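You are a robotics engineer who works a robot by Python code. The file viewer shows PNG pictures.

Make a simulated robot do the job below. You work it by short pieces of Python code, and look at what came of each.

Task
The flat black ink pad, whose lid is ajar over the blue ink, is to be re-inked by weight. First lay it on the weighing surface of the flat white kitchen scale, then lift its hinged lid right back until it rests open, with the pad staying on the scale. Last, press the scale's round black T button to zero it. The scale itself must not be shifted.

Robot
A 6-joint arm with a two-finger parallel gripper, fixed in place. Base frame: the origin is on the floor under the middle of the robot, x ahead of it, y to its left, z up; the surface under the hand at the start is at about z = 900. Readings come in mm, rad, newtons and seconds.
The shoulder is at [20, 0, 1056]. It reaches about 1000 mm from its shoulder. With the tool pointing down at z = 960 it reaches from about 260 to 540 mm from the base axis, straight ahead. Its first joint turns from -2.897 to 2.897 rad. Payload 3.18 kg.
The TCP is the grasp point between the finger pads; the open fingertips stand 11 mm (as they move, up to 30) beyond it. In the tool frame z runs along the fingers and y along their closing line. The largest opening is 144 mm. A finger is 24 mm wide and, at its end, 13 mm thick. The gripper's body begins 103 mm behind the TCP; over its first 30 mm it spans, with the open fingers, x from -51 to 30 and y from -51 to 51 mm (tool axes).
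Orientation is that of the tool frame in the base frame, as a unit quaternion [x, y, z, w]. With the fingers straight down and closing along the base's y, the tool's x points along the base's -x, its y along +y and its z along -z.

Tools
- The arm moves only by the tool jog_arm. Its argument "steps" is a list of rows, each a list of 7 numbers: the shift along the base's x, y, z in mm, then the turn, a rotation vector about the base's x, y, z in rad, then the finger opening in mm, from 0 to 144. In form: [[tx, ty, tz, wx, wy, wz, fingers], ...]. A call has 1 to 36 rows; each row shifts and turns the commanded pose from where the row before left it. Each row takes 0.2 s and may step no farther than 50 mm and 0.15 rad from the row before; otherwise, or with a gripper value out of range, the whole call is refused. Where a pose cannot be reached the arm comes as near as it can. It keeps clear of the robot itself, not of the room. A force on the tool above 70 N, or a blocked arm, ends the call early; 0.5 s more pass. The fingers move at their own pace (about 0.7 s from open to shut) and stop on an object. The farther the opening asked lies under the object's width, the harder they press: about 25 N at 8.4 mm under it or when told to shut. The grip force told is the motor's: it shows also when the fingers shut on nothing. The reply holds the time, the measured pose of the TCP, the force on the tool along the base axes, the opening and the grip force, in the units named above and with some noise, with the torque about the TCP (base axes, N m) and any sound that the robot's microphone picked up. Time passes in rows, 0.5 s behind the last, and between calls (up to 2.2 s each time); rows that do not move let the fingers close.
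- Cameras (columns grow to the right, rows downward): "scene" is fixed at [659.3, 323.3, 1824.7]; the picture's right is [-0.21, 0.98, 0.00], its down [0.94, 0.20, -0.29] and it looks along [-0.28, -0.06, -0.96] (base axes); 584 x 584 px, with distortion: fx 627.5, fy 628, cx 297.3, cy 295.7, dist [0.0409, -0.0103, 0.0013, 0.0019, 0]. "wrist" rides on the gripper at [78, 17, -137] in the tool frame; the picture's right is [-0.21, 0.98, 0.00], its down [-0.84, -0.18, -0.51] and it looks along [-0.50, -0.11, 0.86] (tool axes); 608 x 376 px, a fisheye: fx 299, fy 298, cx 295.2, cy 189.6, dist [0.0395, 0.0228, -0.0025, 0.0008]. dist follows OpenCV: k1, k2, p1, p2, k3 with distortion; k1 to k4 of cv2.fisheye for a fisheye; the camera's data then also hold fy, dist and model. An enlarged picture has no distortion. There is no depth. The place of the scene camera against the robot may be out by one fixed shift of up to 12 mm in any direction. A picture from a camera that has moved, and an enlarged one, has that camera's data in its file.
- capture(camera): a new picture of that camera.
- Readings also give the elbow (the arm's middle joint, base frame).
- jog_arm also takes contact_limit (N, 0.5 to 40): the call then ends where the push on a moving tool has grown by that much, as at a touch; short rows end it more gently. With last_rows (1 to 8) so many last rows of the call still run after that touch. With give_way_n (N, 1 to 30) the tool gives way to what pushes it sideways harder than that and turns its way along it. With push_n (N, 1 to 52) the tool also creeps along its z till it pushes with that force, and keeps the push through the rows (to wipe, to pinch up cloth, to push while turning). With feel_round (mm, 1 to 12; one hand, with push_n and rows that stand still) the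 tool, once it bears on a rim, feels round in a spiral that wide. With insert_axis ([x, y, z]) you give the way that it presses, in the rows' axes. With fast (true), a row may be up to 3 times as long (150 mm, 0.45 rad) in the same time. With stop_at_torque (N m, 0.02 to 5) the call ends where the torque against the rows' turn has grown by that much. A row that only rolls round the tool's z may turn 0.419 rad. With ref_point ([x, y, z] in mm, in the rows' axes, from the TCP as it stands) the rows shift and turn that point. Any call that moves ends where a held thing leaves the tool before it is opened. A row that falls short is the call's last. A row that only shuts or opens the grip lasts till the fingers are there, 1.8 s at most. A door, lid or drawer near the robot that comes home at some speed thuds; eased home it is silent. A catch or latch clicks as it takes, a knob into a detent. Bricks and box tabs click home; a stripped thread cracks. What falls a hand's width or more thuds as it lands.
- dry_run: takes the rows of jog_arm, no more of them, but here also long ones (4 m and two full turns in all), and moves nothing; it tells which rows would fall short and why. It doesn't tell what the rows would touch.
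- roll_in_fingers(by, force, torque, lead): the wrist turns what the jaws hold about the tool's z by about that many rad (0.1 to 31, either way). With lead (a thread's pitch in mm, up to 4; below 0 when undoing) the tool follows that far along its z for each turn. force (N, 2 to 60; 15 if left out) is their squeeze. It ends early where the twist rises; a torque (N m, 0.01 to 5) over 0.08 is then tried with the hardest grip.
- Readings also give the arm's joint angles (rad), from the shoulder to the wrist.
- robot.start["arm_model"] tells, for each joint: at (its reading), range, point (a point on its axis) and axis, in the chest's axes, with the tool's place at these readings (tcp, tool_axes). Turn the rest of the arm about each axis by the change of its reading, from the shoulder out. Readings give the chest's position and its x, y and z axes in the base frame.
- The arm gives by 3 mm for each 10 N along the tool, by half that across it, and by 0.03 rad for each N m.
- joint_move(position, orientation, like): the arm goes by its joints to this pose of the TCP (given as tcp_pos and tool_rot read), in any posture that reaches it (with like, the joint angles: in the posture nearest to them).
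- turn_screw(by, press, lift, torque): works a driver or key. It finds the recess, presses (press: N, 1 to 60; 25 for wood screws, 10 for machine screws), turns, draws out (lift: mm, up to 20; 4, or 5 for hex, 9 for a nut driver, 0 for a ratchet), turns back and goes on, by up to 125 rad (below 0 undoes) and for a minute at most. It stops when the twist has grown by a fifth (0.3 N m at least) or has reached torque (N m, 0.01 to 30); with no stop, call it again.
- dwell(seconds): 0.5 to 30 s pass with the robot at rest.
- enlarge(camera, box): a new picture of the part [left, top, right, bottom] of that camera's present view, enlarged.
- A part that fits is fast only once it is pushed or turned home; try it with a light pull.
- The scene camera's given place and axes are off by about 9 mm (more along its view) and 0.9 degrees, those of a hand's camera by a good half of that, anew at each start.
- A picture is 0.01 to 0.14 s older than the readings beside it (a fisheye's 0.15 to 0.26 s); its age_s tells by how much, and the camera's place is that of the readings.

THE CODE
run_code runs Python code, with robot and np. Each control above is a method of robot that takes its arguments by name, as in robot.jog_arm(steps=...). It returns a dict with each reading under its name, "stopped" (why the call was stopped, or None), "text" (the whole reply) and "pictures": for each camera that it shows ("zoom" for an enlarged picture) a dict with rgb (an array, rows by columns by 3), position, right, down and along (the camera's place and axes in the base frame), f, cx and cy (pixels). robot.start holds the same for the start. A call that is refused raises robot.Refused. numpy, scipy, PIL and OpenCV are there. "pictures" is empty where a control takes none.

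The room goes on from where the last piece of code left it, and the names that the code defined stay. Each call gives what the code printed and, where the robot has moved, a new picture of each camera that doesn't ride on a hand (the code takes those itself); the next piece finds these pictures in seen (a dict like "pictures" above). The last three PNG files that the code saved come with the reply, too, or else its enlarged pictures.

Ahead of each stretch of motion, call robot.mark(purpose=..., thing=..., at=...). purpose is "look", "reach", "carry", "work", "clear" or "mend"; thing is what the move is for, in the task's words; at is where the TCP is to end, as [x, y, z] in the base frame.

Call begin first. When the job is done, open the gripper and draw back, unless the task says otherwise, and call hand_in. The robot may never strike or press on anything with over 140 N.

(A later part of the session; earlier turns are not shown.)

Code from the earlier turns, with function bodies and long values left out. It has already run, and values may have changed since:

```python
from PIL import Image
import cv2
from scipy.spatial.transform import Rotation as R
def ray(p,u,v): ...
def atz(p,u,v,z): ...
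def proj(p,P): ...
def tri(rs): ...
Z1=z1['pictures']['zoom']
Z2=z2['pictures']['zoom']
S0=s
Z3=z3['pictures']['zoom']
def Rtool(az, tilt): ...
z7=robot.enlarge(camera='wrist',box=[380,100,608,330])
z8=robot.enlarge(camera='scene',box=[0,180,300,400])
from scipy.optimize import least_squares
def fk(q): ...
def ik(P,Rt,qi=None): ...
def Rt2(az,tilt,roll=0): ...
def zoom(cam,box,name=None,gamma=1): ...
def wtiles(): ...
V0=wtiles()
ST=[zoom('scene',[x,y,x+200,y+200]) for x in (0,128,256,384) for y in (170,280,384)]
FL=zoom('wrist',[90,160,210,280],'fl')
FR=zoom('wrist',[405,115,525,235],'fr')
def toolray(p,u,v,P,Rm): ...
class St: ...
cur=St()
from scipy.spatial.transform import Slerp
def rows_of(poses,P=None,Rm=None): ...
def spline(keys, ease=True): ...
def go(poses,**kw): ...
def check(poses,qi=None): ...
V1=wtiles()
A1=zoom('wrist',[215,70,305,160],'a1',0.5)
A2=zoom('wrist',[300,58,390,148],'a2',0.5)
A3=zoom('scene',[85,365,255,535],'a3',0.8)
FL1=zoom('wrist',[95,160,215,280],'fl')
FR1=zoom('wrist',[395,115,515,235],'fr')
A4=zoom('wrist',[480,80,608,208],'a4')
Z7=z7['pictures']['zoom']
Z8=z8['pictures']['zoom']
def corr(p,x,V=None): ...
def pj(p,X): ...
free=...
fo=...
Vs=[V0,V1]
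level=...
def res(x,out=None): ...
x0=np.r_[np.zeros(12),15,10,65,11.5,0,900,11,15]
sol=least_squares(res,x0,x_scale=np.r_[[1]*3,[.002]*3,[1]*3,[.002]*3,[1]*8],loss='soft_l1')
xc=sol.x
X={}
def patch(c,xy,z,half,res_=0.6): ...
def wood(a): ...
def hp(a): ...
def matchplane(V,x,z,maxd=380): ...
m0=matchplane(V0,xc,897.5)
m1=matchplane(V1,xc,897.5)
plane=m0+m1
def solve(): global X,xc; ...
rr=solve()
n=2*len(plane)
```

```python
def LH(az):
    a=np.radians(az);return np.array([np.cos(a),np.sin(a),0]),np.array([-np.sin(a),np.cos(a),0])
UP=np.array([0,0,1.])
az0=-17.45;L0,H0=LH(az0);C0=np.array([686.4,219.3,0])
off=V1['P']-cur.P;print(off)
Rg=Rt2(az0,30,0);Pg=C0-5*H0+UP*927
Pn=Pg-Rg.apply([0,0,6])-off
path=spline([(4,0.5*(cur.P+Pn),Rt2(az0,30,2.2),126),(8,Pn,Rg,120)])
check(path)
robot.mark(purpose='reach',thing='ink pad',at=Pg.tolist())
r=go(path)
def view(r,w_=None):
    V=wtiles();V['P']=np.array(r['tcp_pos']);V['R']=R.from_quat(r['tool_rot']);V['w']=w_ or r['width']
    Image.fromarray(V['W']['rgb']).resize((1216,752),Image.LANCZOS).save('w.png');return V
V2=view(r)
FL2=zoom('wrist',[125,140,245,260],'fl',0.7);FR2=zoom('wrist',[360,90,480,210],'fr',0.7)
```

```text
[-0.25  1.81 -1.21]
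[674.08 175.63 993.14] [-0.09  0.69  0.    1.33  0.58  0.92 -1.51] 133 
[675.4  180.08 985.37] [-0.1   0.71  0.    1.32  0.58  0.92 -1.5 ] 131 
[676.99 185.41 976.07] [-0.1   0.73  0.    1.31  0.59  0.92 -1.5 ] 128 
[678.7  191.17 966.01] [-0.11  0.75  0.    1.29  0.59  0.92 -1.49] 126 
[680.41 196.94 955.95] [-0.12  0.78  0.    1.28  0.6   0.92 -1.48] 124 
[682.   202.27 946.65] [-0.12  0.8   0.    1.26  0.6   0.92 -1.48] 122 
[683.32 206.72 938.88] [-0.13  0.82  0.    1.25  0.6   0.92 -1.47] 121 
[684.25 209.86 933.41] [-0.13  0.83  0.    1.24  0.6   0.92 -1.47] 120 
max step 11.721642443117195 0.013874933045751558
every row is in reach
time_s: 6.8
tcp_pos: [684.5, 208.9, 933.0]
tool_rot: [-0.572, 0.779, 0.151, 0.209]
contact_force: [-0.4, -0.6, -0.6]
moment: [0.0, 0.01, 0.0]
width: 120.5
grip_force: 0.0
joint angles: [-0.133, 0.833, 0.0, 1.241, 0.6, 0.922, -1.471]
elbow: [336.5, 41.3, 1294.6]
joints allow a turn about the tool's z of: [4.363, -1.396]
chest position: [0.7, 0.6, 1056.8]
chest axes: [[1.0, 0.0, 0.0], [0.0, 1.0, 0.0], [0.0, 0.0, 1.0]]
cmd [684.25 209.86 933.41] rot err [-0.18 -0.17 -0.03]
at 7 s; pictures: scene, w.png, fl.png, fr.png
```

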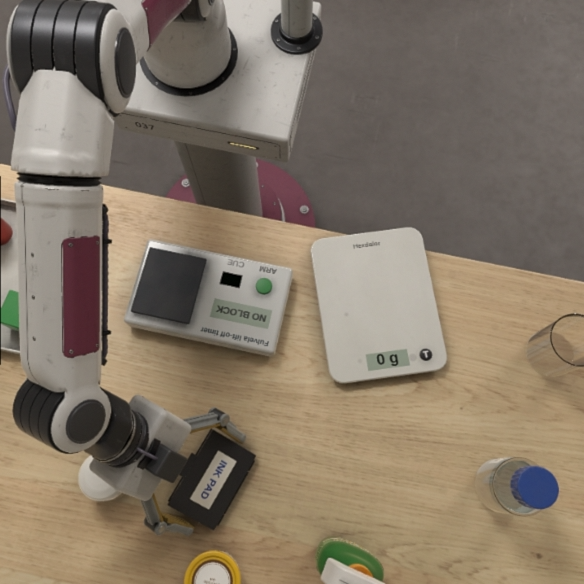

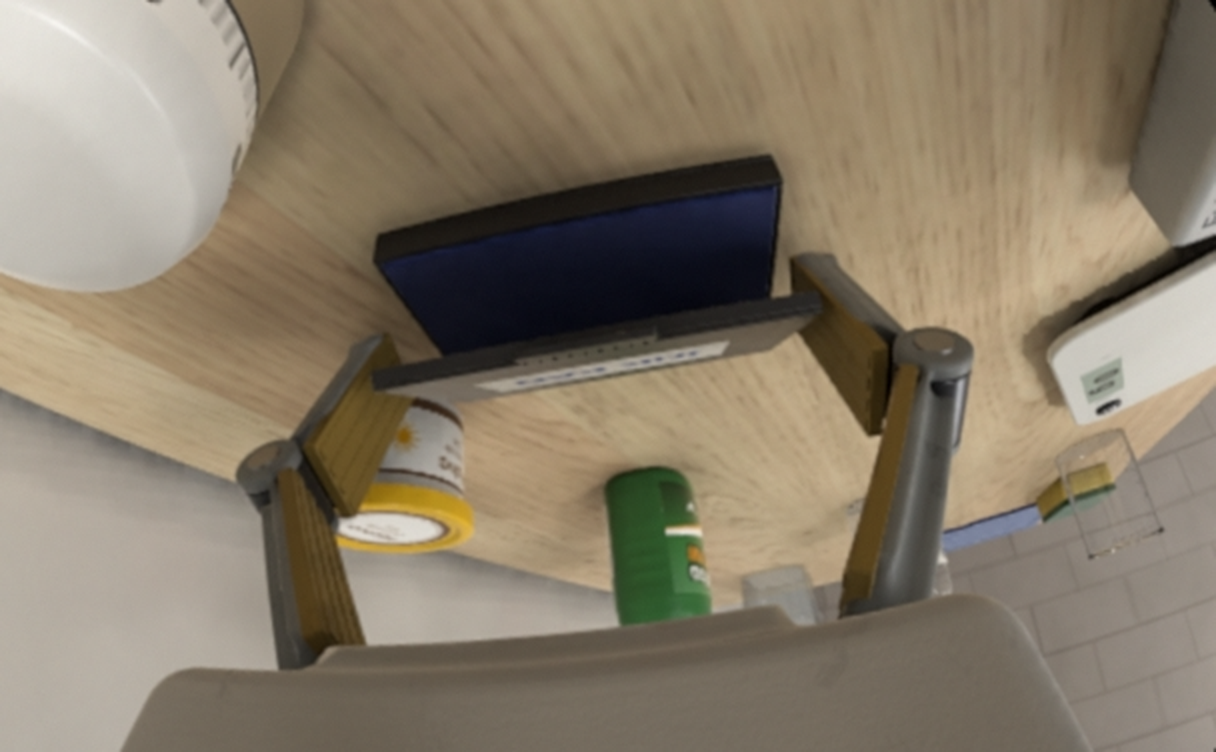

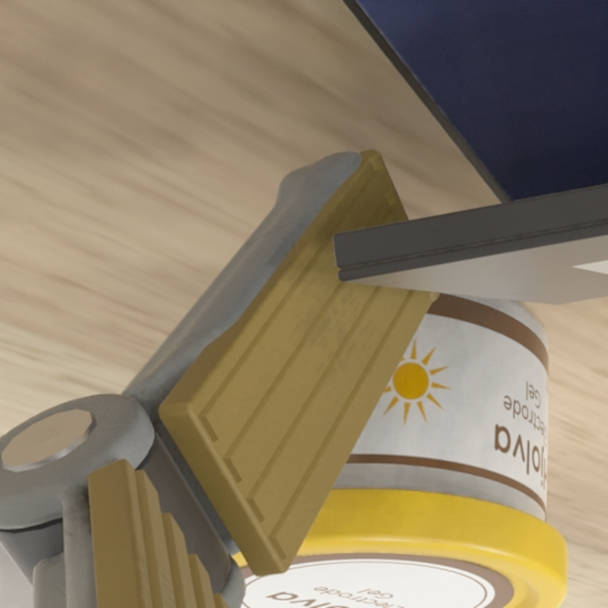

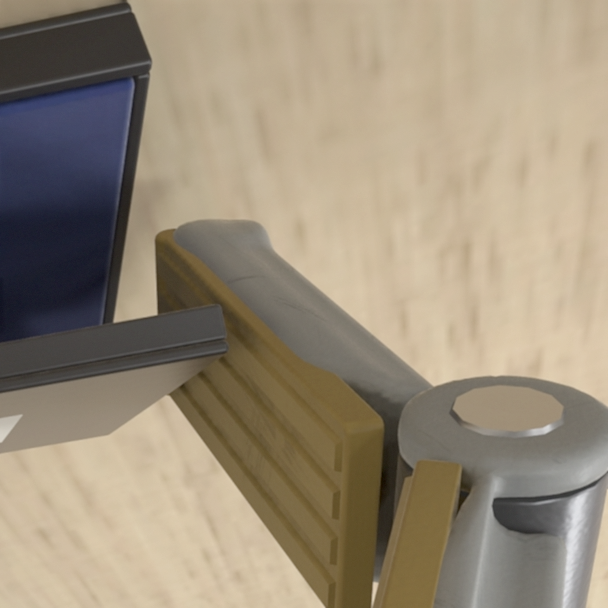

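```python
B1=zoom('wrist',[175,105,275,205],'b1',0.5);B3=zoom('scene',[130,400,270,540],'b3',0.8)
for p,sy,pts in ((FL2,-1,[(378,151),(438,297)]),(FR2,1,[(156,237)])):
    for uv in pts:
        o,d=toolray(corr(p,xc,V2),*uv,V2['P'],V2['R']);t=o+d*(sy*61-o[1])/d[1];print(uv,t,V2['P']+V2['R'].apply(t))
for n,p in(('b1',FR2),('f1',FR2),('h1',FR2),('f2',FL2),('h2',FL2),('b2',B1)):print(n,pj(corr(p,xc,V2),X[n]))
```

```text
(378, 151) [ 11.28 -61.    23.62] [743.37 192.44 907.13]
(438, 297) [-12.63 -61.    22.8 ] [749.43 211.84 919.75]
(156, 237) [10.94 61.   24.14] [627.18 229.61 906.38]
b1 [143.3   80.26]
f1 [218.84 364.15]
h1 [103.31 443.92]
f2 [334.7 291.9]
h2 [551.95 311.38]
b2 [ 72.42 186.74]
at 7 s; pictures: b1.png, b3.png
```

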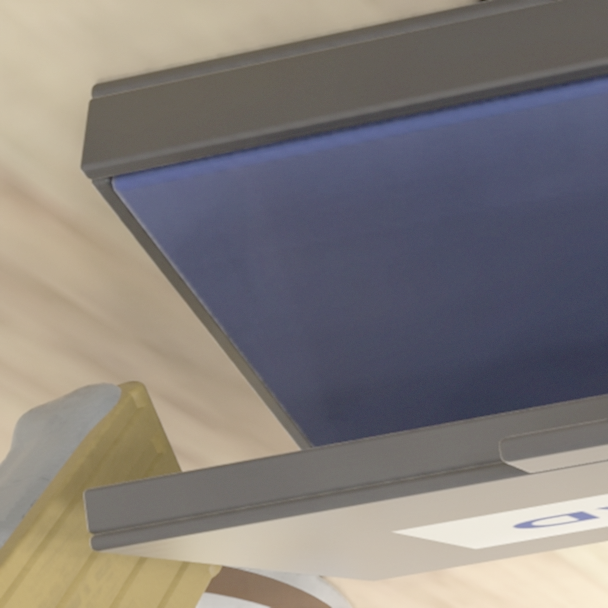

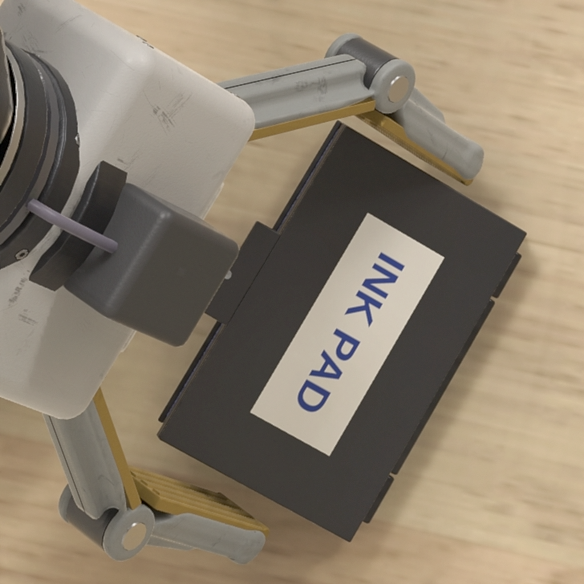

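```python
for n,p,uv in(('b1',FR2,(151,66)),('f1',FR2,(227,351)),('h1',FR2,(108,435)),('f2',FL2,(339,280)),('h2',FL2,(556,305)),('b2',B1,(81,169)),('l4',B1,(395,533)),('l3',B1,(473,548)),('t2',B1,(502,460))):free[n].append((p,V2,*uv))
fo+=[(FL2,V2,V2,'k',1,-1,48,437),(FR2,V2,V2,'k',1,1,509,408),(B3,None,V2,'k',-1,1,398,89),(B3,None,V2,'k',-1,-1,134,537),
(FL2,V2,V2,'t',1,-1,378,151),(FL2,V2,V2,'t',-1,-1,438,297),(FR2,V2,V2,'t',1,1,156,237),(B3,None,V2,'t',-1,1,468,185),(B3,None,V2,'t',-1,-1,269,528)]
Vs=[V0,V1,V2]
def vi(V):return [id(a) for a in Vs].index(id(V))
def corr(p,x,V=None):
    q=dict(p)
    if V is None: dR=R.from_rotvec(x[3:6]);dp=x[0:3]
    else:
        dR=R.from_rotvec(V['R'].apply(x[9:12]));dp=V['R'].apply(x[6:9])
        if id(V) in [id(a) for a in Vs]: i=18+4*vi(V);dp=dp+x[i+1:i+4]
    q['position']=np.array(p['position'])+dp;M=dR.as_matrix()
    for k in('right','down','along'):q[k]=M@p[k]
    return q
def res(x,out=None):
    cache={}
    def cc(p,V):
        if id(p) not in cache:cache[id(p)]=corr(p,x,V)
        return cache[id(p)]
    r=list(x[0:3]/10)+list(x[3:6]/0.012)+list(x[6:9]/4)+list(x[9:12]/0.007)
    for i in range(len(Vs)):r+=list(x[19+4*i:22+4*i]/0.8)
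    X={}
    for n,ob in free.items():
        cs=[cc(p,V) for p,V,u,v in ob]
        X[n]=tri([ray(c,o[2],o[3]) for c,o in zip(cs,ob)])[0]
        for c,o in zip(cs,ob): r+=list((pj(c,X[n])-o[2:])*np.linalg.norm(X[n]-c['position'])/c['f']/0.5)
    for a,b in level:r.append((X[a][2]-X[b][2])/0.7)
    xk,dk,lk,xt,dt,z0=x[12:18]
    for p,Vc,V,kind,sx,sy,u,v in fo:
        i=18+4*vi(V);e=x[i]
        L=[sx*xk,sy*(V['w']/2+dk),e-lk] if kind=='k' else [sx*xt,sy*(V['w']/2+dt),e]
        Xw=V['P']+x[i+1:i+4]+V['R'].apply(L);c=cc(p,Vc)
        r+=list((pj(c,Xw)-[u,v])*np.linalg.norm(Xw-c['position'])/c['f']/(0.7 if Vc else 1))
    r+=[dt/1.5,(z0-900)/30]
    for (p1,Va,u1,v1),(p2,Vb,u2,v2) in plane:
        r+=list((atz(cc(p1,Va),u1,v1,z0)-atz(cc(p2,Vb),u2,v2,z0))[:2]/1.5)
    if out is not None: out.update(X)
    return np.array(r)
xc=np.r_[xc[:18],xc[18],0,0,0,xc[19],0,0,0,24,0,0,0]
m2=matchplane(V2,xc,895,300);print(len(m2));plane=m0+m1+m2
rr=solve()
for n in X:print(n,X[n])
i=18+8
for sy in(-1,1):print('low corner',V2['P']+xc[i+1:i+4]+V2['R'].apply([12,sy*60,xc[i]]))
```

```text
76
[  1.56   5.25 -24.33] [ 0.31 -0.56  0.13] [-0.68  1.81 -0.9 ] [ 0.65 -0.28 -0.1 ] [ 12.63  15.64  59.69  11.9    0.76 895.05  13.22   0.1   -0.    -0.41
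  19.79  -0.86  -0.12  -0.04  23.11   0.34   0.1    1.03] 0.578443757456158 5.611587113920386
f1 [624.34 207.96 941.41]
f2 [729.24 175.39 940.98]
h1 [644.13 270.17 912.15]
h2 [748.52 237.32 911.87]
b1 [621.84 199.85 906.53]
b2 [726.42 166.72 905.8 ]
t1 [659.12 188.67 945.1 ]
t2 [689.59 179.15 944.66]
l1 [649.08 220.38 933.21]
l2 [657.47 246.5  920.74]
l3 [724.35 225.45 920.53]
l4 [715.89 199.31 933.11]
d1 [475.05 391.02 913.45]
d2 [454.02 447.94 912.69]
d3 [477.13 455.19 913.81]
d4 [497.24 399.12 913.61]
st [422.87 353.01 912.92]
T [456.73 474.27 915.35]
m1 [445.57 162.9  930.65]
m2 [444.68 247.39 930.93]
m3 [472.36 249.   930.12]
m4 [473.98 163.74 929.76]
c1 [402.09 162.86 930.35]
c2 [402.3  193.22 930.96]
c3 [423.86 194.57 929.84]
c4 [423.71 164.46 929.33]
low corner [742.49 192.   908.24]
low corner [628.04 228.05 907.78]
at 7 s; pictures: none, as the robot has not moved
```

```python
Pg=cur.P-2*L0+4.5*H0-7.7*UP
robot.mark(purpose='reach',thing='ink pad',at=Pg.tolist())
a=cur.P.copy()
r=go([(a+(Pg-a)*0.55,Rg,120),(Pg,Rg,116),(Pg,Rg,103),(Pg,Rg,103)])
V3=view(r);zoom('wrist',[125,110,255,240],'fl',0.6);zoom('wrist',[340,70,470,200],'fr',0.6);
```

```text
time_s: 8.2
tcp_pos: [684.4, 214.0, 926.4]
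tool_rot: [-0.572, 0.779, 0.151, 0.209]
contact_force: [-0.1, -0.7, 0.3]
mean force: [-0.15, 0.02, 0.22]
moment: [-0.03, 0.0, 0.01]
width: 110.0
grip_force: 19.8
joint angles: [-0.14, 0.84, 0.0, 1.25, 0.607, 0.906, -1.475]
elbow: [334.8, 44.3, 1290.7]
joints allow a turn about the tool's z of: [4.363, -1.396]
chest position: [0.7, 0.6, 1056.8]
chest axes: [[1.0, 0.0, 0.0], [0.0, 1.0, 0.0], [0.0, 0.0, 1.0]]
cmd [683.69 214.75 925.71] rot err [-0.18 -0.17 -0.03]
at 8 s; pictures: scene, w.png, fl.png, fr.png
```

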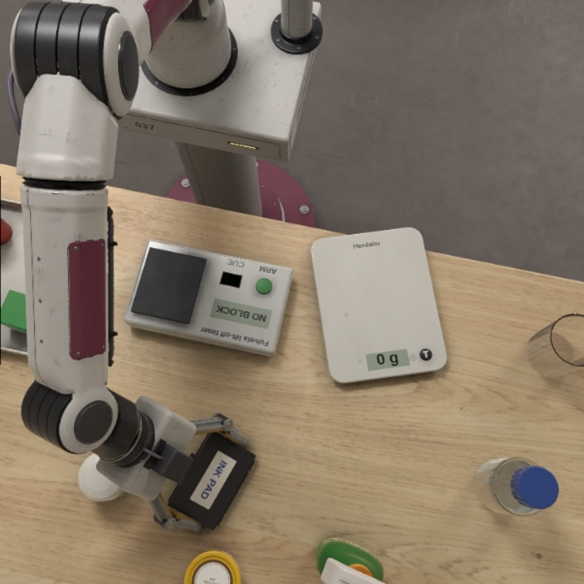

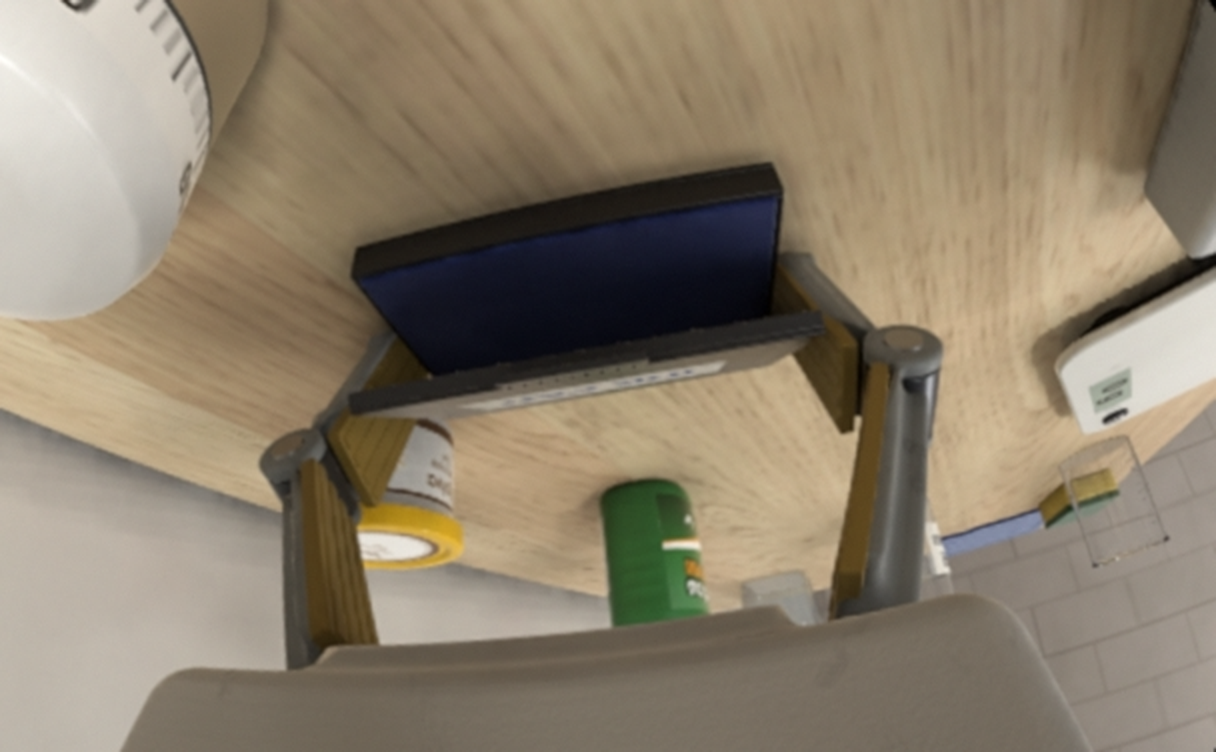

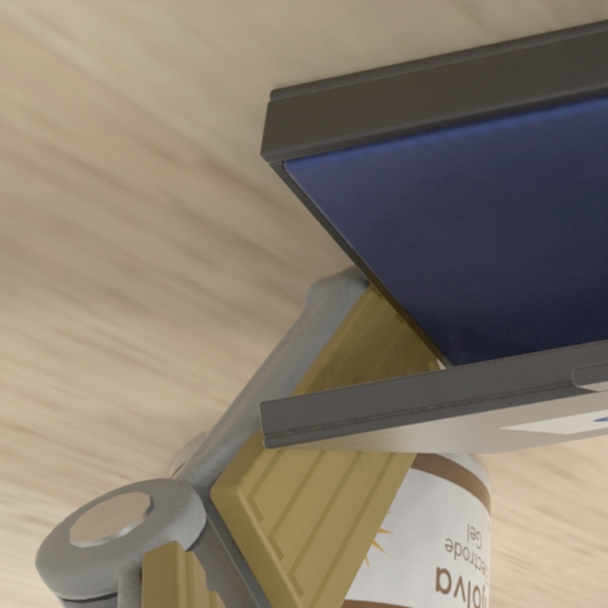

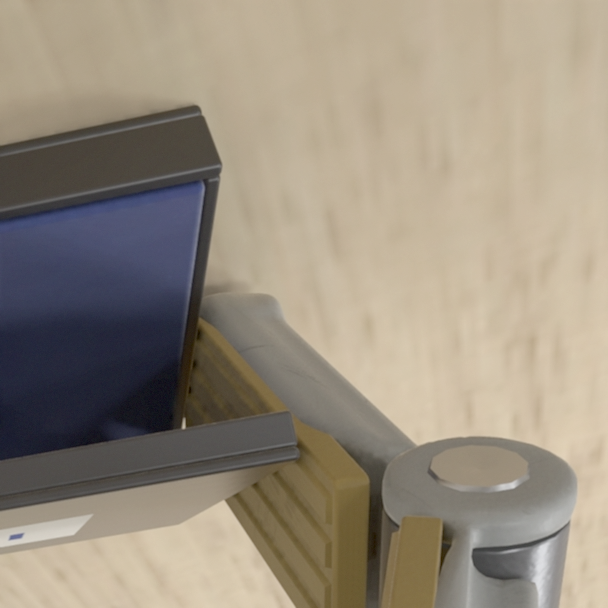

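```python
Pgrip=cur.P.copy()
c=corr(Z2,xc);sc=np.array([atz(c,*uv,913.2) for uv in ((66,83),(421,36),(515,497),(137,547))]);print(sc)
SC=sc.mean(0);d=(sc[3]-sc[0])+(sc[2]-sc[1]);azs=np.degrees(np.arctan2(d[1],d[0]));Ls,Hs=LH(azs)
print(SC,azs,np.linalg.norm(d)/2,np.linalg.norm(sc[1]-sc[0]))
for n in('T','d1','d2'):print(n,(X[n]-SC)@Ls,(X[n]-SC)@Hs)
c0=corr(S0,xc)
for n,uv,z in (('glass',(555,352),895),('bottle',(500,480),895),('spray',(347,560),895),('tim1',(293,267),931),('tim2',(275,352),931),('tim3',(125,320),931),('btn',(264,286),936)): p=atz(c0,*uv,z);print(n,p,(p-SC)@Ls,(p-SC)@Hs)
qi=np.array([-0.6,0.4,0,1.9,0.6,0.8,-1.4])
for az in (azs,10):
  L,H=LH(az);C=SC-15*Ls-12*Hs
  for (h,z,t) in ((-5,31,30),(-5,80,30),(-80,70,40),(-55,45,40),(-55,45,45),(-55,45,50),(-30,80,40),(10,100,30),(60,95,15),(90,50,0)):
    P=C+h*H+z*UP
    print(round(az),h,z,t,ik(P,Rt2(az,t,0),qi)[0],ik(P,Rt2(az,t,5),qi)[0][5].round(2))
print(ik(X['T']+[0,0,27],Rt2(azs,0,0),qi),ik(X['T']+[0,0,27],Rt2(azs,5,10),qi))
```

```text
[[321.8  277.49 913.2 ]
 [263.33 434.98 913.2 ]
 [469.44 509.99 913.2 ]
 [526.24 352.29 913.2 ]]
[395.2  393.69 913.2 ] 20.047841123179943 218.5144444522382 167.9978509122556
T 85.41741379498612 54.60318109085364
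d1 74.08889138832461 -29.878781252344996
d2 73.85328686116719 30.803230514082905
glass [408.49 659.69 895.  ] 103.66955611051114 245.32483917742246
bottle [603.18 603.69 895.  ] 267.35763371563456 125.97792299493223
spray [748.22 417.78 895.  ] 339.88877476585844 -98.38492861757831
tim1 [374.24 262.66 931.  ] -64.61044026018658 -115.90633460725604
tim2 [502.56 264.89 931.  ] 56.694808293791624 -157.79333298541508
tim3 [502.8  46.2 931. ] -18.044744020171528 -363.31376217857564
btn [412.96 228.41 936.  ] -39.980092760853836 -161.34832683481642
20 -5 31 30 [-0.54  0.48  0.    1.88  0.74  0.82 -1.9 ] 0.72
20 -5 80 30 [-0.54  0.41  0.    1.82  0.67  0.91 -1.8 ] 0.82
20 -80 70 40 [-0.3   0.45  0.    1.89  0.85  1.03 -2.16] 0.96
20 -55 45 40 [-0.36  0.49  0.    1.92  0.9   0.96 -2.19] 0.89
20 -55 45 45 [-0.32  0.52  0.    1.93  0.98  1.01 -2.28] 0.95
20 -55 45 50 [-0.29  0.55  0.    1.94  1.06  1.07 -2.37] 1.02
20 -30 80 40 [-0.41  0.43  0.    1.88  0.87  0.99 -2.07] 0.92
20 10 100 30 [-0.57  0.39  0.    1.79  0.65  0.94 -1.73] 0.84
20 60 95 15 [-0.79  0.46  0.    1.62  0.29  0.98 -1.28] 0.86
20 90 50 0 [-0.94  0.61  0.    1.46 -0.    1.07 -0.98] 0.96
10 -5 31 30 [-0.56  0.44  0.    1.96  0.8   0.7  -1.81] 0.6
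10 -5 80 30 [-0.56  0.36  0.    1.91  0.71  0.8  -1.68] 0.69
10 -80 70 40 [-0.31  0.36  0.    2.05  0.96  0.89 -2.12] 0.82
10 -55 45 40 [-0.37  0.41  0.    2.05  1.03  0.83 -2.16] 0.76
10 -55 45 45 [-0.33  0.44  0.    2.08  1.13  0.88 -2.29] 0.82
10 -55 45 50 [-0.29  0.47  0.    2.09  1.22  0.94 -2.41] 0.9
10 -30 80 40 [-0.42  0.36  0.    2.    0.97  0.85 -2.02] 0.78
10 10 100 30 [-0.59  0.35  0.    1.86  0.67  0.83 -1.6 ] 0.72
10 60 95 15 [-0.79  0.45  0.    1.62  0.27  0.93 -1.1 ] 0.82
10 90 50 0 [-0.93  0.64  0.    1.41 -0.    1.1  -0.82] 1.0
(array([-0.83,  0.83,  0.  ,  1.1 , -0.  ,  1.2 , -1.09]), np.float64(5.5477156780147094e-24)) (array([-0.83,  0.69,  0.  ,  1.39, -0.  ,  0.86, -1.1 ]), np.float64(1.183235936574185e-17))
at 8 s; pictures: none, as the robot has not moved
```

```python
az1=15.;L1,H1=LH(az1);C1=SC-20*Ls-20*Hs
Rp=Rt2(az1,30,0);Pp=C1-4*H1;Pp[2]=Pgrip[2]+18.2
def mix(a,b,u,z):p=a+(b-a)*u;p[2]=z;return p
path=spline([(4,mix(Pgrip,Pp,0.045,960),Rt2(az0+1,30),103),(12,mix(Pgrip,Pp,0.52,990),Rt2(az0+17,30),103),(19,mix(Pgrip,Pp,0.97,972),Rt2(az1-1,30),103),(23,Pp+6*UP,Rp,103)])
check(path)
```

```text
[683.32 214.93 931.42] [-0.14  0.83  0.    1.25  0.61  0.91 -1.47] 103 
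[681.99 215.6  938.17] [-0.14  0.82  0.    1.25  0.6   0.92 -1.46] 103 
[679.45 216.87 945.54] [-0.14  0.81  0.    1.25  0.6   0.93 -1.45] 103 
[675.65 218.76 952.9 ] [-0.15  0.79  0.    1.26  0.59  0.94 -1.45] 103 
[670.78 221.2  959.41] [-0.15  0.78  0.    1.27  0.59  0.94 -1.45] 103 
[662.74 225.21 965.14] [-0.16  0.76  0.    1.29  0.59  0.95 -1.46] 103 
[648.29 232.42 971.07] [-0.17  0.72  0.    1.34  0.6   0.94 -1.48] 103 
[628.19 242.45 976.87] [-0.19  0.68  0.    1.39  0.61  0.94 -1.51] 103 
[603.84 254.61 982.12] [-0.22  0.64  0.    1.46  0.62  0.93 -1.54] 103 
[577.14 267.93 986.36] [-0.24  0.6   0.    1.52  0.63  0.93 -1.58] 103 
[550.31 281.33 989.13] [-0.28  0.56  0.    1.59  0.64  0.92 -1.62] 103 
[525.67 293.62 989.99] [-0.31  0.52  0.    1.64  0.65  0.91 -1.65] 103 
[499.   306.94 988.99] [-0.34  0.49  0.    1.7   0.66  0.9  -1.68] 103 
[469.45 321.69 986.61] [-0.39  0.46  0.    1.76  0.67  0.88 -1.72] 103 
[441.   335.89 983.29] [-0.43  0.44  0.    1.82  0.69  0.86 -1.75] 103 
[417.13 347.8  979.44] [-0.47  0.42  0.    1.86  0.7   0.84 -1.77] 103 
[400.54 356.08 975.44] [-0.5   0.41  0.    1.89  0.71  0.83 -1.79] 103 
[392.89 359.9  971.61] [-0.52  0.41  0.    1.9   0.72  0.82 -1.8 ] 103 
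[389.53 361.58 967.37] [-0.52  0.42  0.    1.91  0.73  0.81 -1.81] 103 
[387.01 362.83 962.64] [-0.53  0.42  0.    1.92  0.74  0.8  -1.83] 103 
[385.38 363.65 957.93] [-0.53  0.43  0.    1.93  0.75  0.79 -1.84] 103 
[384.54 364.07 953.59] [-0.53  0.43  0.    1.93  0.76  0.78 -1.85] 103 
[384.31 364.18 949.91] [-0.53  0.44  0.    1.94  0.76  0.77 -1.86] 103 
max step 33.114882741873636 0.05534711933325394
every row is in reach
at 8 s; pictures: scene
```

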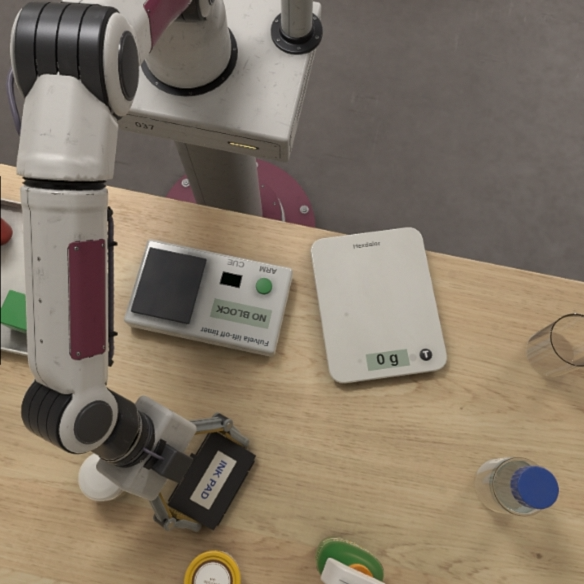

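```python
robot.mark(purpose='carry',thing='ink pad',at=Pp.tolist())
r=go(path)
V4=view(r);D4=zoom('wrist',[60,110,260,310],'fl',0.7);S4=zoom('scene',[270,205,460,395],'s4',0.8)
```

```text
time_s: 13.2
tcp_pos: [385.1, 363.7, 950.5]
tool_rot: [0.765, -0.591, -0.204, -0.158]
contact_force: [0.2, -0.4, -0.5]
moment: [-0.03, -0.01, -0.01]
width: 110.0
grip_force: 19.9
joint angles: [-0.532, 0.44, 0.0, 1.934, 0.759, 0.771, -1.852]
elbow: [196.3, 104.7, 1395.6]
joints allow a turn about the tool's z of: [4.887, -1.047]
chest position: [0.7, 0.6, 1056.8]
chest axes: [[1.0, 0.0, 0.0], [0.0, 1.0, 0.0], [0.0, 0.0, 1.0]]
cmd [384.31 364.18 949.91] rot err [-0.1  -0.06 -0.39]
at 13 s; pictures: scene, w.png, fl.png, s4.png
```

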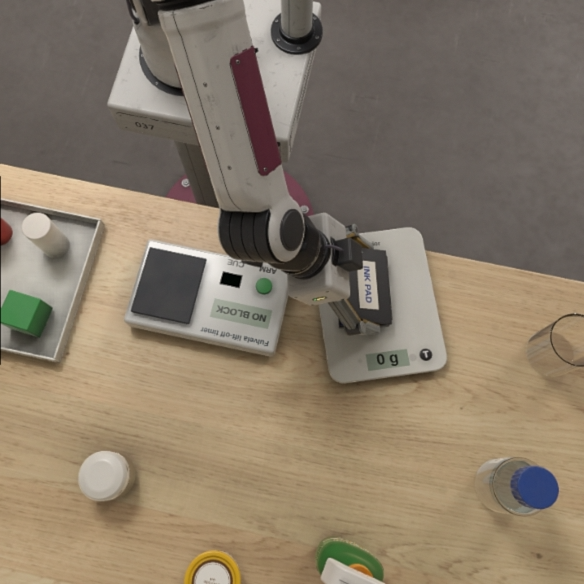

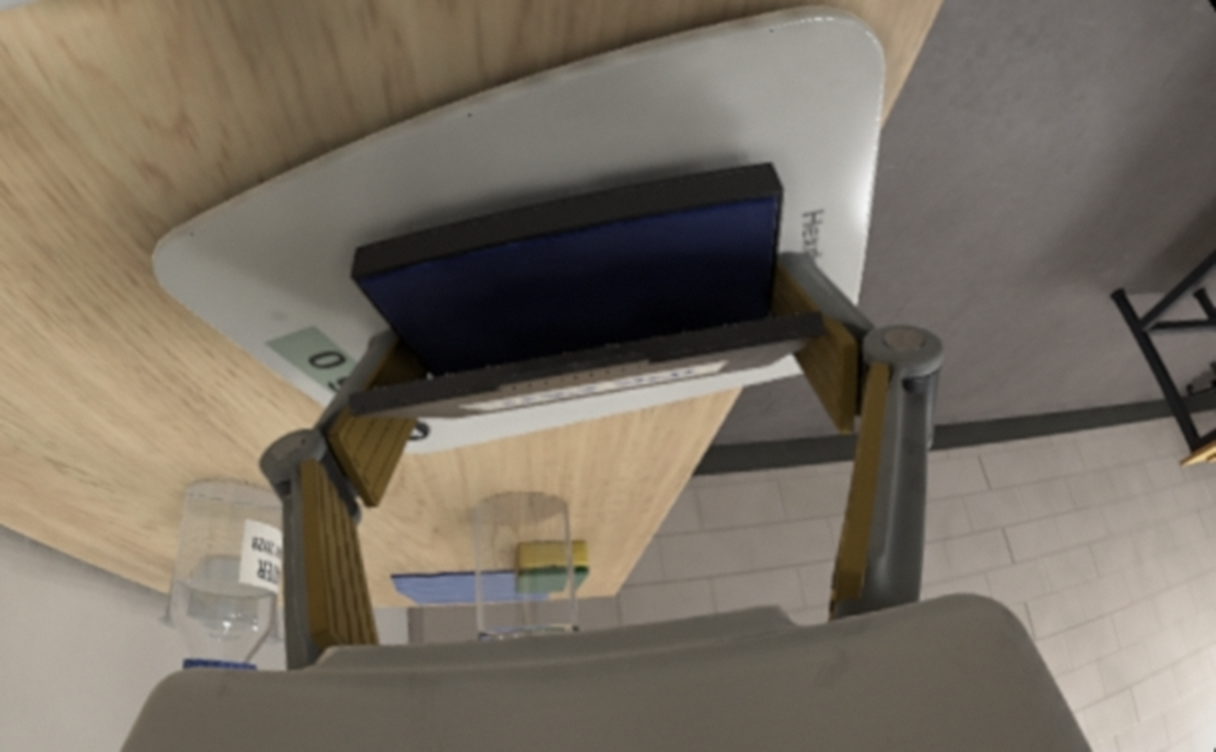

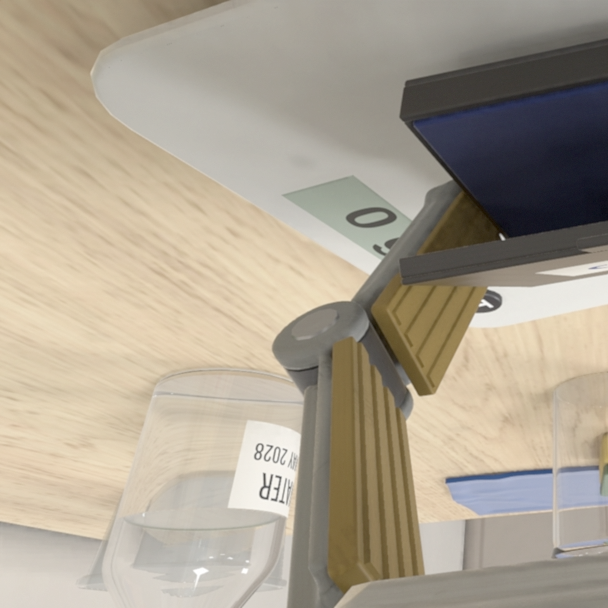

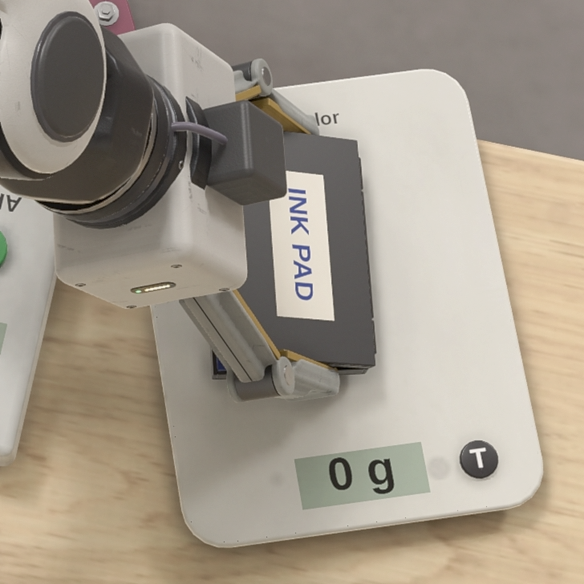

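```python
zz=[]
for n,uv,uv2 in(('d1',(353,175),(246,452)),('d4',(282,195),(255,505))):
    t=tri([ray(corr(D4,xc,V4),*uv),ray(corr(Z2,xc),*uv2)]);print(n,t);zz.append(t[0][2])
print('expected touch at TCP z',Pgrip[2]+np.mean(zz)-895)
robot.mark(purpose='carry',thing='ink pad',at=Pp.tolist())
a=cur.P.copy()
r=go([(a-UP*d,Rp,103) for d in (2,3.5,5,6,7,8,9,10,11,12)],contact_limit=2.0)
print(r['stopped'])
S5=zoom('scene',[270,205,460,395],'s4',0.8)
```

```text
d1 (array([474.72, 391.06, 912.17]), [np.float64(0.04430049477491323), np.float64(0.044300494775036815)])
d4 (array([497.01, 399.25, 912.28]), [np.float64(0.017232195970705484), np.float64(0.01723219597079966)])
expected touch at TCP z 942.9326941156332
time_s: 15.0
tcp_pos: [385.7, 364.2, 943.7]
tool_rot: [0.765, -0.591, -0.204, -0.157]
contact_force: [-0.5, -0.3, 0.0]
moment: [0.0, -0.09, -0.02]
width: 110.0
grip_force: 19.8
joint angles: [-0.532, 0.449, 0.0, 1.941, 0.771, 0.757, -1.868]
elbow: [197.4, 102.0, 1393.6]
joints allow a turn about the tool's z of: [4.887, -1.047]
chest position: [0.7, 0.6, 1056.8]
chest axes: [[1.0, 0.0, 0.0], [0.0, 1.0, 0.0], [0.0, 0.0, 1.0]]
stopped in row 6: the force on the tool changed by as much as was asked; the commanded pose now lies on the row's line, as far along as the tool got
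cmd [385.7 364.2 943.7] rot err [0. 0. 0.]
stopped in row 6: the force on the tool changed by as much as was asked; the commanded pose now lies on the row's line, as far along as the tool got
at 15 s; pictures: scene, s4.png
```

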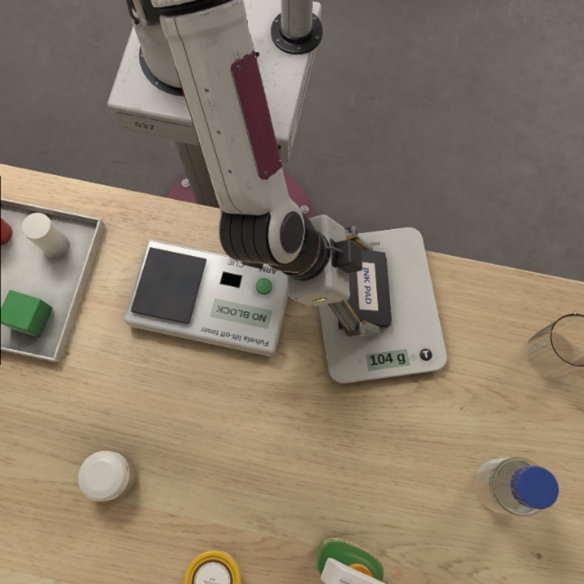

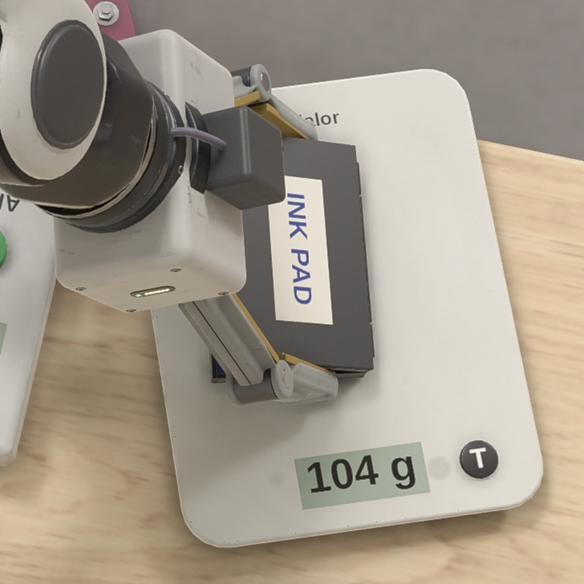

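```python
cur.P=a-UP*6.9;cur.R=Rp
ZS=912.6
C1=cur.P+4*H1;C1[2]=ZS
def loc(h,z,l=0):return C1+h*H1+z*UP+l*L1
def tipU(h,z,t,roll=0,e=26,l=0,daz=0):
    Rm=Rt2(az1+daz,t,roll);return loc(h,z,l)-Rm.apply([-12,0,e]),Rm
Pe,Re=tipU(-39.5,40,45,3)
a0=cur.P.copy();sl=Slerp([0,1],R.concatenate([Rp,Re]))
path=[(a0,Rp,124)]+[(a0+(Pe-a0)*u+UP*5*np.sin(np.pi*u),sl(u),124) for u in (0.04,0.15,0.33,0.55,0.76,0.92,1)]
check(path);print(Pe+Re.apply([78,17,-137]))
```

```text
[384.31 364.18 943.01] [-0.53  0.45  0.    1.94  0.78  0.76 -1.88] 124 
[384.93 361.77 944.41] [-0.52  0.45  0.    1.95  0.79  0.76 -1.9 ] 124 
[386.65 355.12 948.2 ] [-0.5   0.44  0.    1.96  0.83  0.78 -1.96] 124 
[389.47 344.26 953.74] [-0.45  0.43  0.    1.99  0.89  0.8  -2.05] 124 
[392.91 330.97 958.66] [-0.39  0.42  0.    2.01  0.96  0.84 -2.16] 124 
[396.19 318.29 961.23] [-0.34  0.43  0.    2.03  1.01  0.88 -2.26] 124 
[398.7  308.63 962.17] [-0.3   0.44  0.    2.05  1.05  0.92 -2.34] 124 
[399.95 303.8  962.49] [-0.28  0.44  0.    2.05  1.07  0.94 -2.37] 124 
max step 14.577196592194753 0.05873002869969849
every row is in reach
[ 420.79  152.   1003.26]
at 15 s; pictures: scene
```

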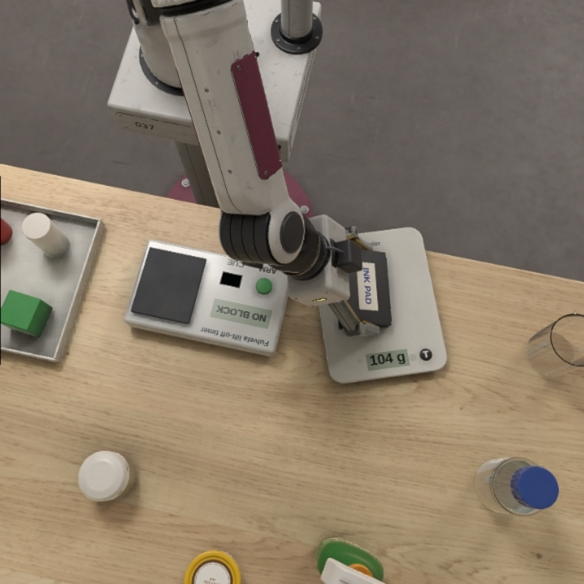

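```python
robot.mark(purpose='clear',thing='ink pad',at=Pe.tolist())
r=go(path)
V5=view(r);E1=zoom('wrist',[190,110,400,270],'e1',0.55);S5=zoom('scene',[270,205,460,395],'s4',0.8)
```

```text
time_s: 17.6
tcp_pos: [400.0, 301.4, 962.6]
tool_rot: [0.738, -0.554, -0.291, -0.252]
contact_force: [0.8, -0.3, 1.0]
moment: [0.01, -0.02, -0.01]
width: 124.6
grip_force: 0.0
joint angles: [-0.272, 0.44, 0.0, 2.054, 1.068, 0.941, -2.374]
elbow: [216.0, 53.0, 1396.8]
joints allow a turn about the tool's z of: [5.236, -0.524]
chest position: [0.7, 0.6, 1056.8]
chest axes: [[1.0, 0.0, 0.0], [0.0, 1.0, 0.0], [0.0, 0.0, 1.0]]
cmd [399.95 303.8  962.49] rot err [0.17 0.21 0.04]
at 18 s; pictures: scene, w.png, e1.png, s4.png
```

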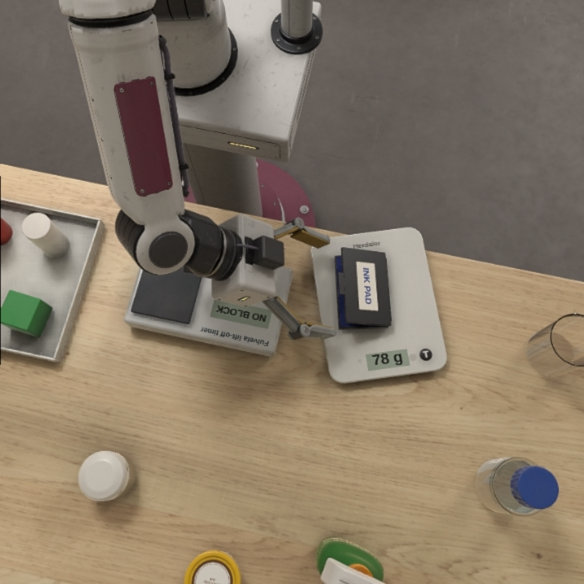

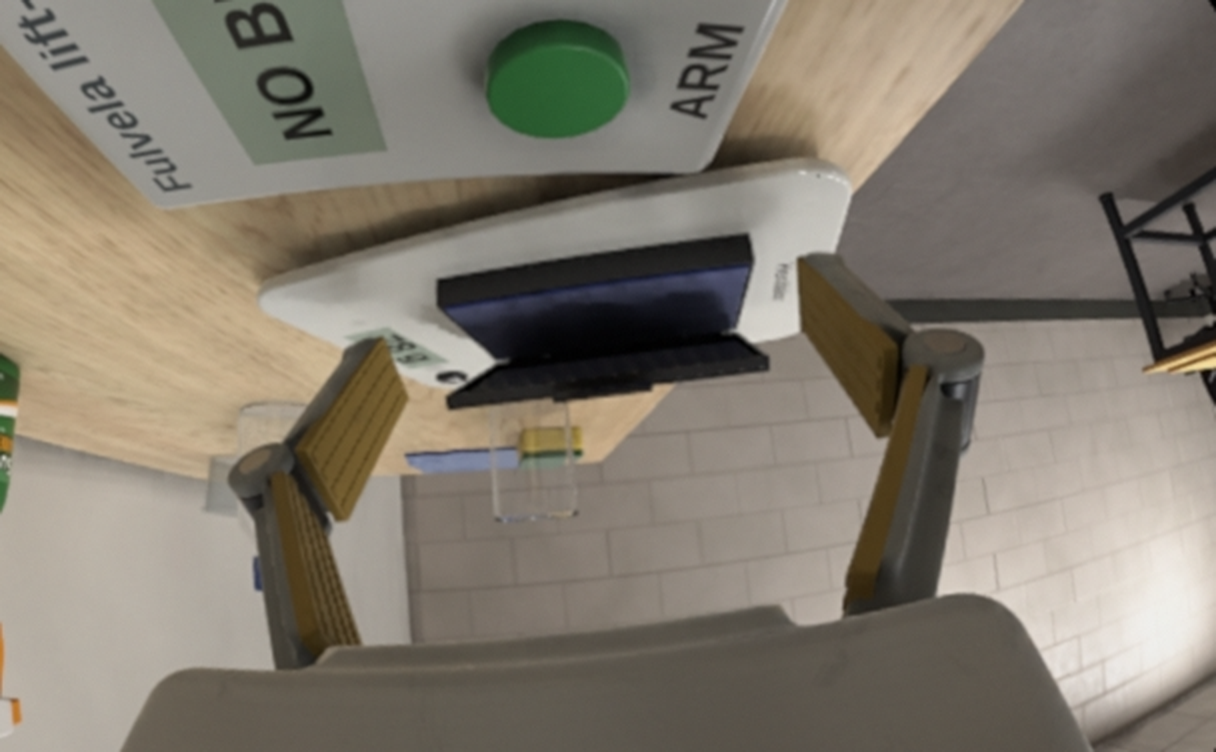

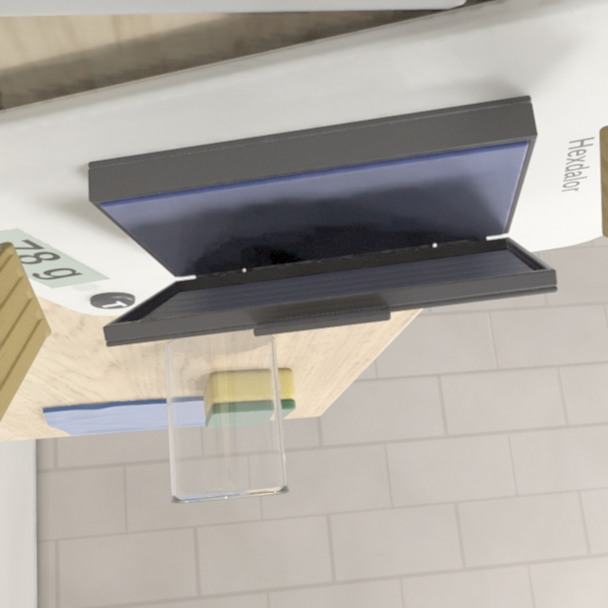

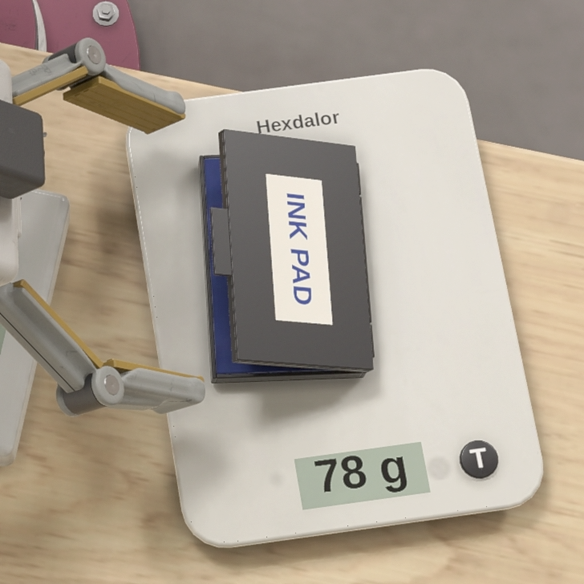

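```python
def toloc(P):d=np.array(P)-C1;return np.array([d@H1,d[2],d@L1])
cw=corr(E1,xc,V5);cs=corr(S5,xc)
for n,a_,b_ in(('b1',(537,133),(199,156)),('b2',(89,201),(211,373)),('b2low',(89,162),(211,383)),('f1',(556,291),(226,130)),('f2',(106,347),(238,360)),('t1',(389,320),(211,208)),('t2',(254,336),(215,273)),('skirt1',(555,270),(219,132))):
    t=tri([ray(cw,*a_),ray(cs,*b_)]);print(n,toloc(t[0]),np.round(t[1],1))
print('h1',toloc(atz(cs,356,146,ZS+17)),'h2',toloc(atz(cs,373,369,ZS+17)),'back low',toloc(atz(cs,364,378,ZS)))
for sy in (-1,1):print('U',toloc(V5['P']+V5['R'].apply([-12,sy*62,22])),pj(cs,V5['P']+V5['R'].apply([-12,sy*62.5,22])))
S6=zoom('scene',[330,285,400,355],'s6',0.5)
```

```text
b1 [-37.2   11.03 -54.09] [0.9 0.9]
b2 [-38.73  12.6   54.65] [0.2 0.2]
b2low [-37.63   1.12  55.88] [0.8 0.8]
f1 [-26.9   46.81 -53.85] [1.1 1.1]
f2 [-28.68  47.53  56.45] [0.8 0.8]
t1 [-36.55  51.04 -14.63] [0.9 0.9]
t2 [-36.75  51.12  16.68] [0.6 0.6]
skirt1 [-29.79  42.55 -54.23] [0.8 0.8]
h1 [ 37.75  17.   -52.61] h2 [36.11 17.   57.1 ] back low [34.33  0.   57.32]
U [-44.61  46.1   61.17] [203.68 372.06]
U [-44.67  39.96 -62.68] [185.43 115.63]
at 18 s; pictures: s6.png
```

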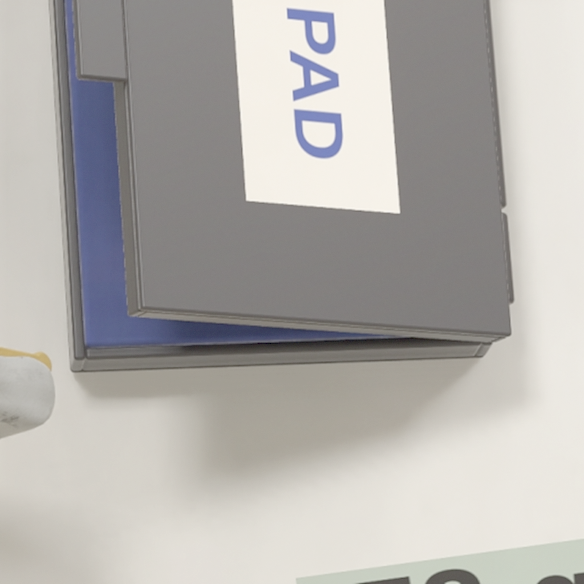

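```python
Pi,Ri=tipU(-30.5,33.5,45,3,l=1)
a0=cur.P.copy()
path=[(a0+(Pi-a0)*u,Ri,w_) for u,w_ in ((0.08,90),(0.2,55),(0.36,20),(0.58,0),(0.82,0),(1,0))]
robot.mark(purpose='reach',thing='lid of the ink pad',at=Pi.tolist())
r=go(path)
V6=view(r);E2=zoom('wrist',[240,100,360,220],'e1',0.55);S7=zoom('scene',[285,230,425,370],'s4',0.7)
```

```text
time_s: 20.0
tcp_pos: [399.9, 311.1, 956.6]
tool_rot: [0.737, -0.555, -0.29, -0.253]
contact_force: [-0.9, 0.2, 0.3]
moment: [0.0, 0.0, -0.03]
width: 0.0
grip_force: 13.3
joint angles: [-0.293, 0.456, 0.0, 2.053, 1.091, 0.923, -2.381]
elbow: [216.2, 61.0, 1393.0]
joints allow a turn about the tool's z of: [5.236, -0.524]
chest position: [0.7, 0.6, 1056.8]
chest axes: [[1.0, 0.0, 0.0], [0.0, 1.0, 0.0], [0.0, 0.0, 1.0]]
cmd [398.59 312.75 955.99] rot err [ 0.19  0.13 -0.17]
at 20 s; pictures: scene, w.png, e1.png, s4.png
```

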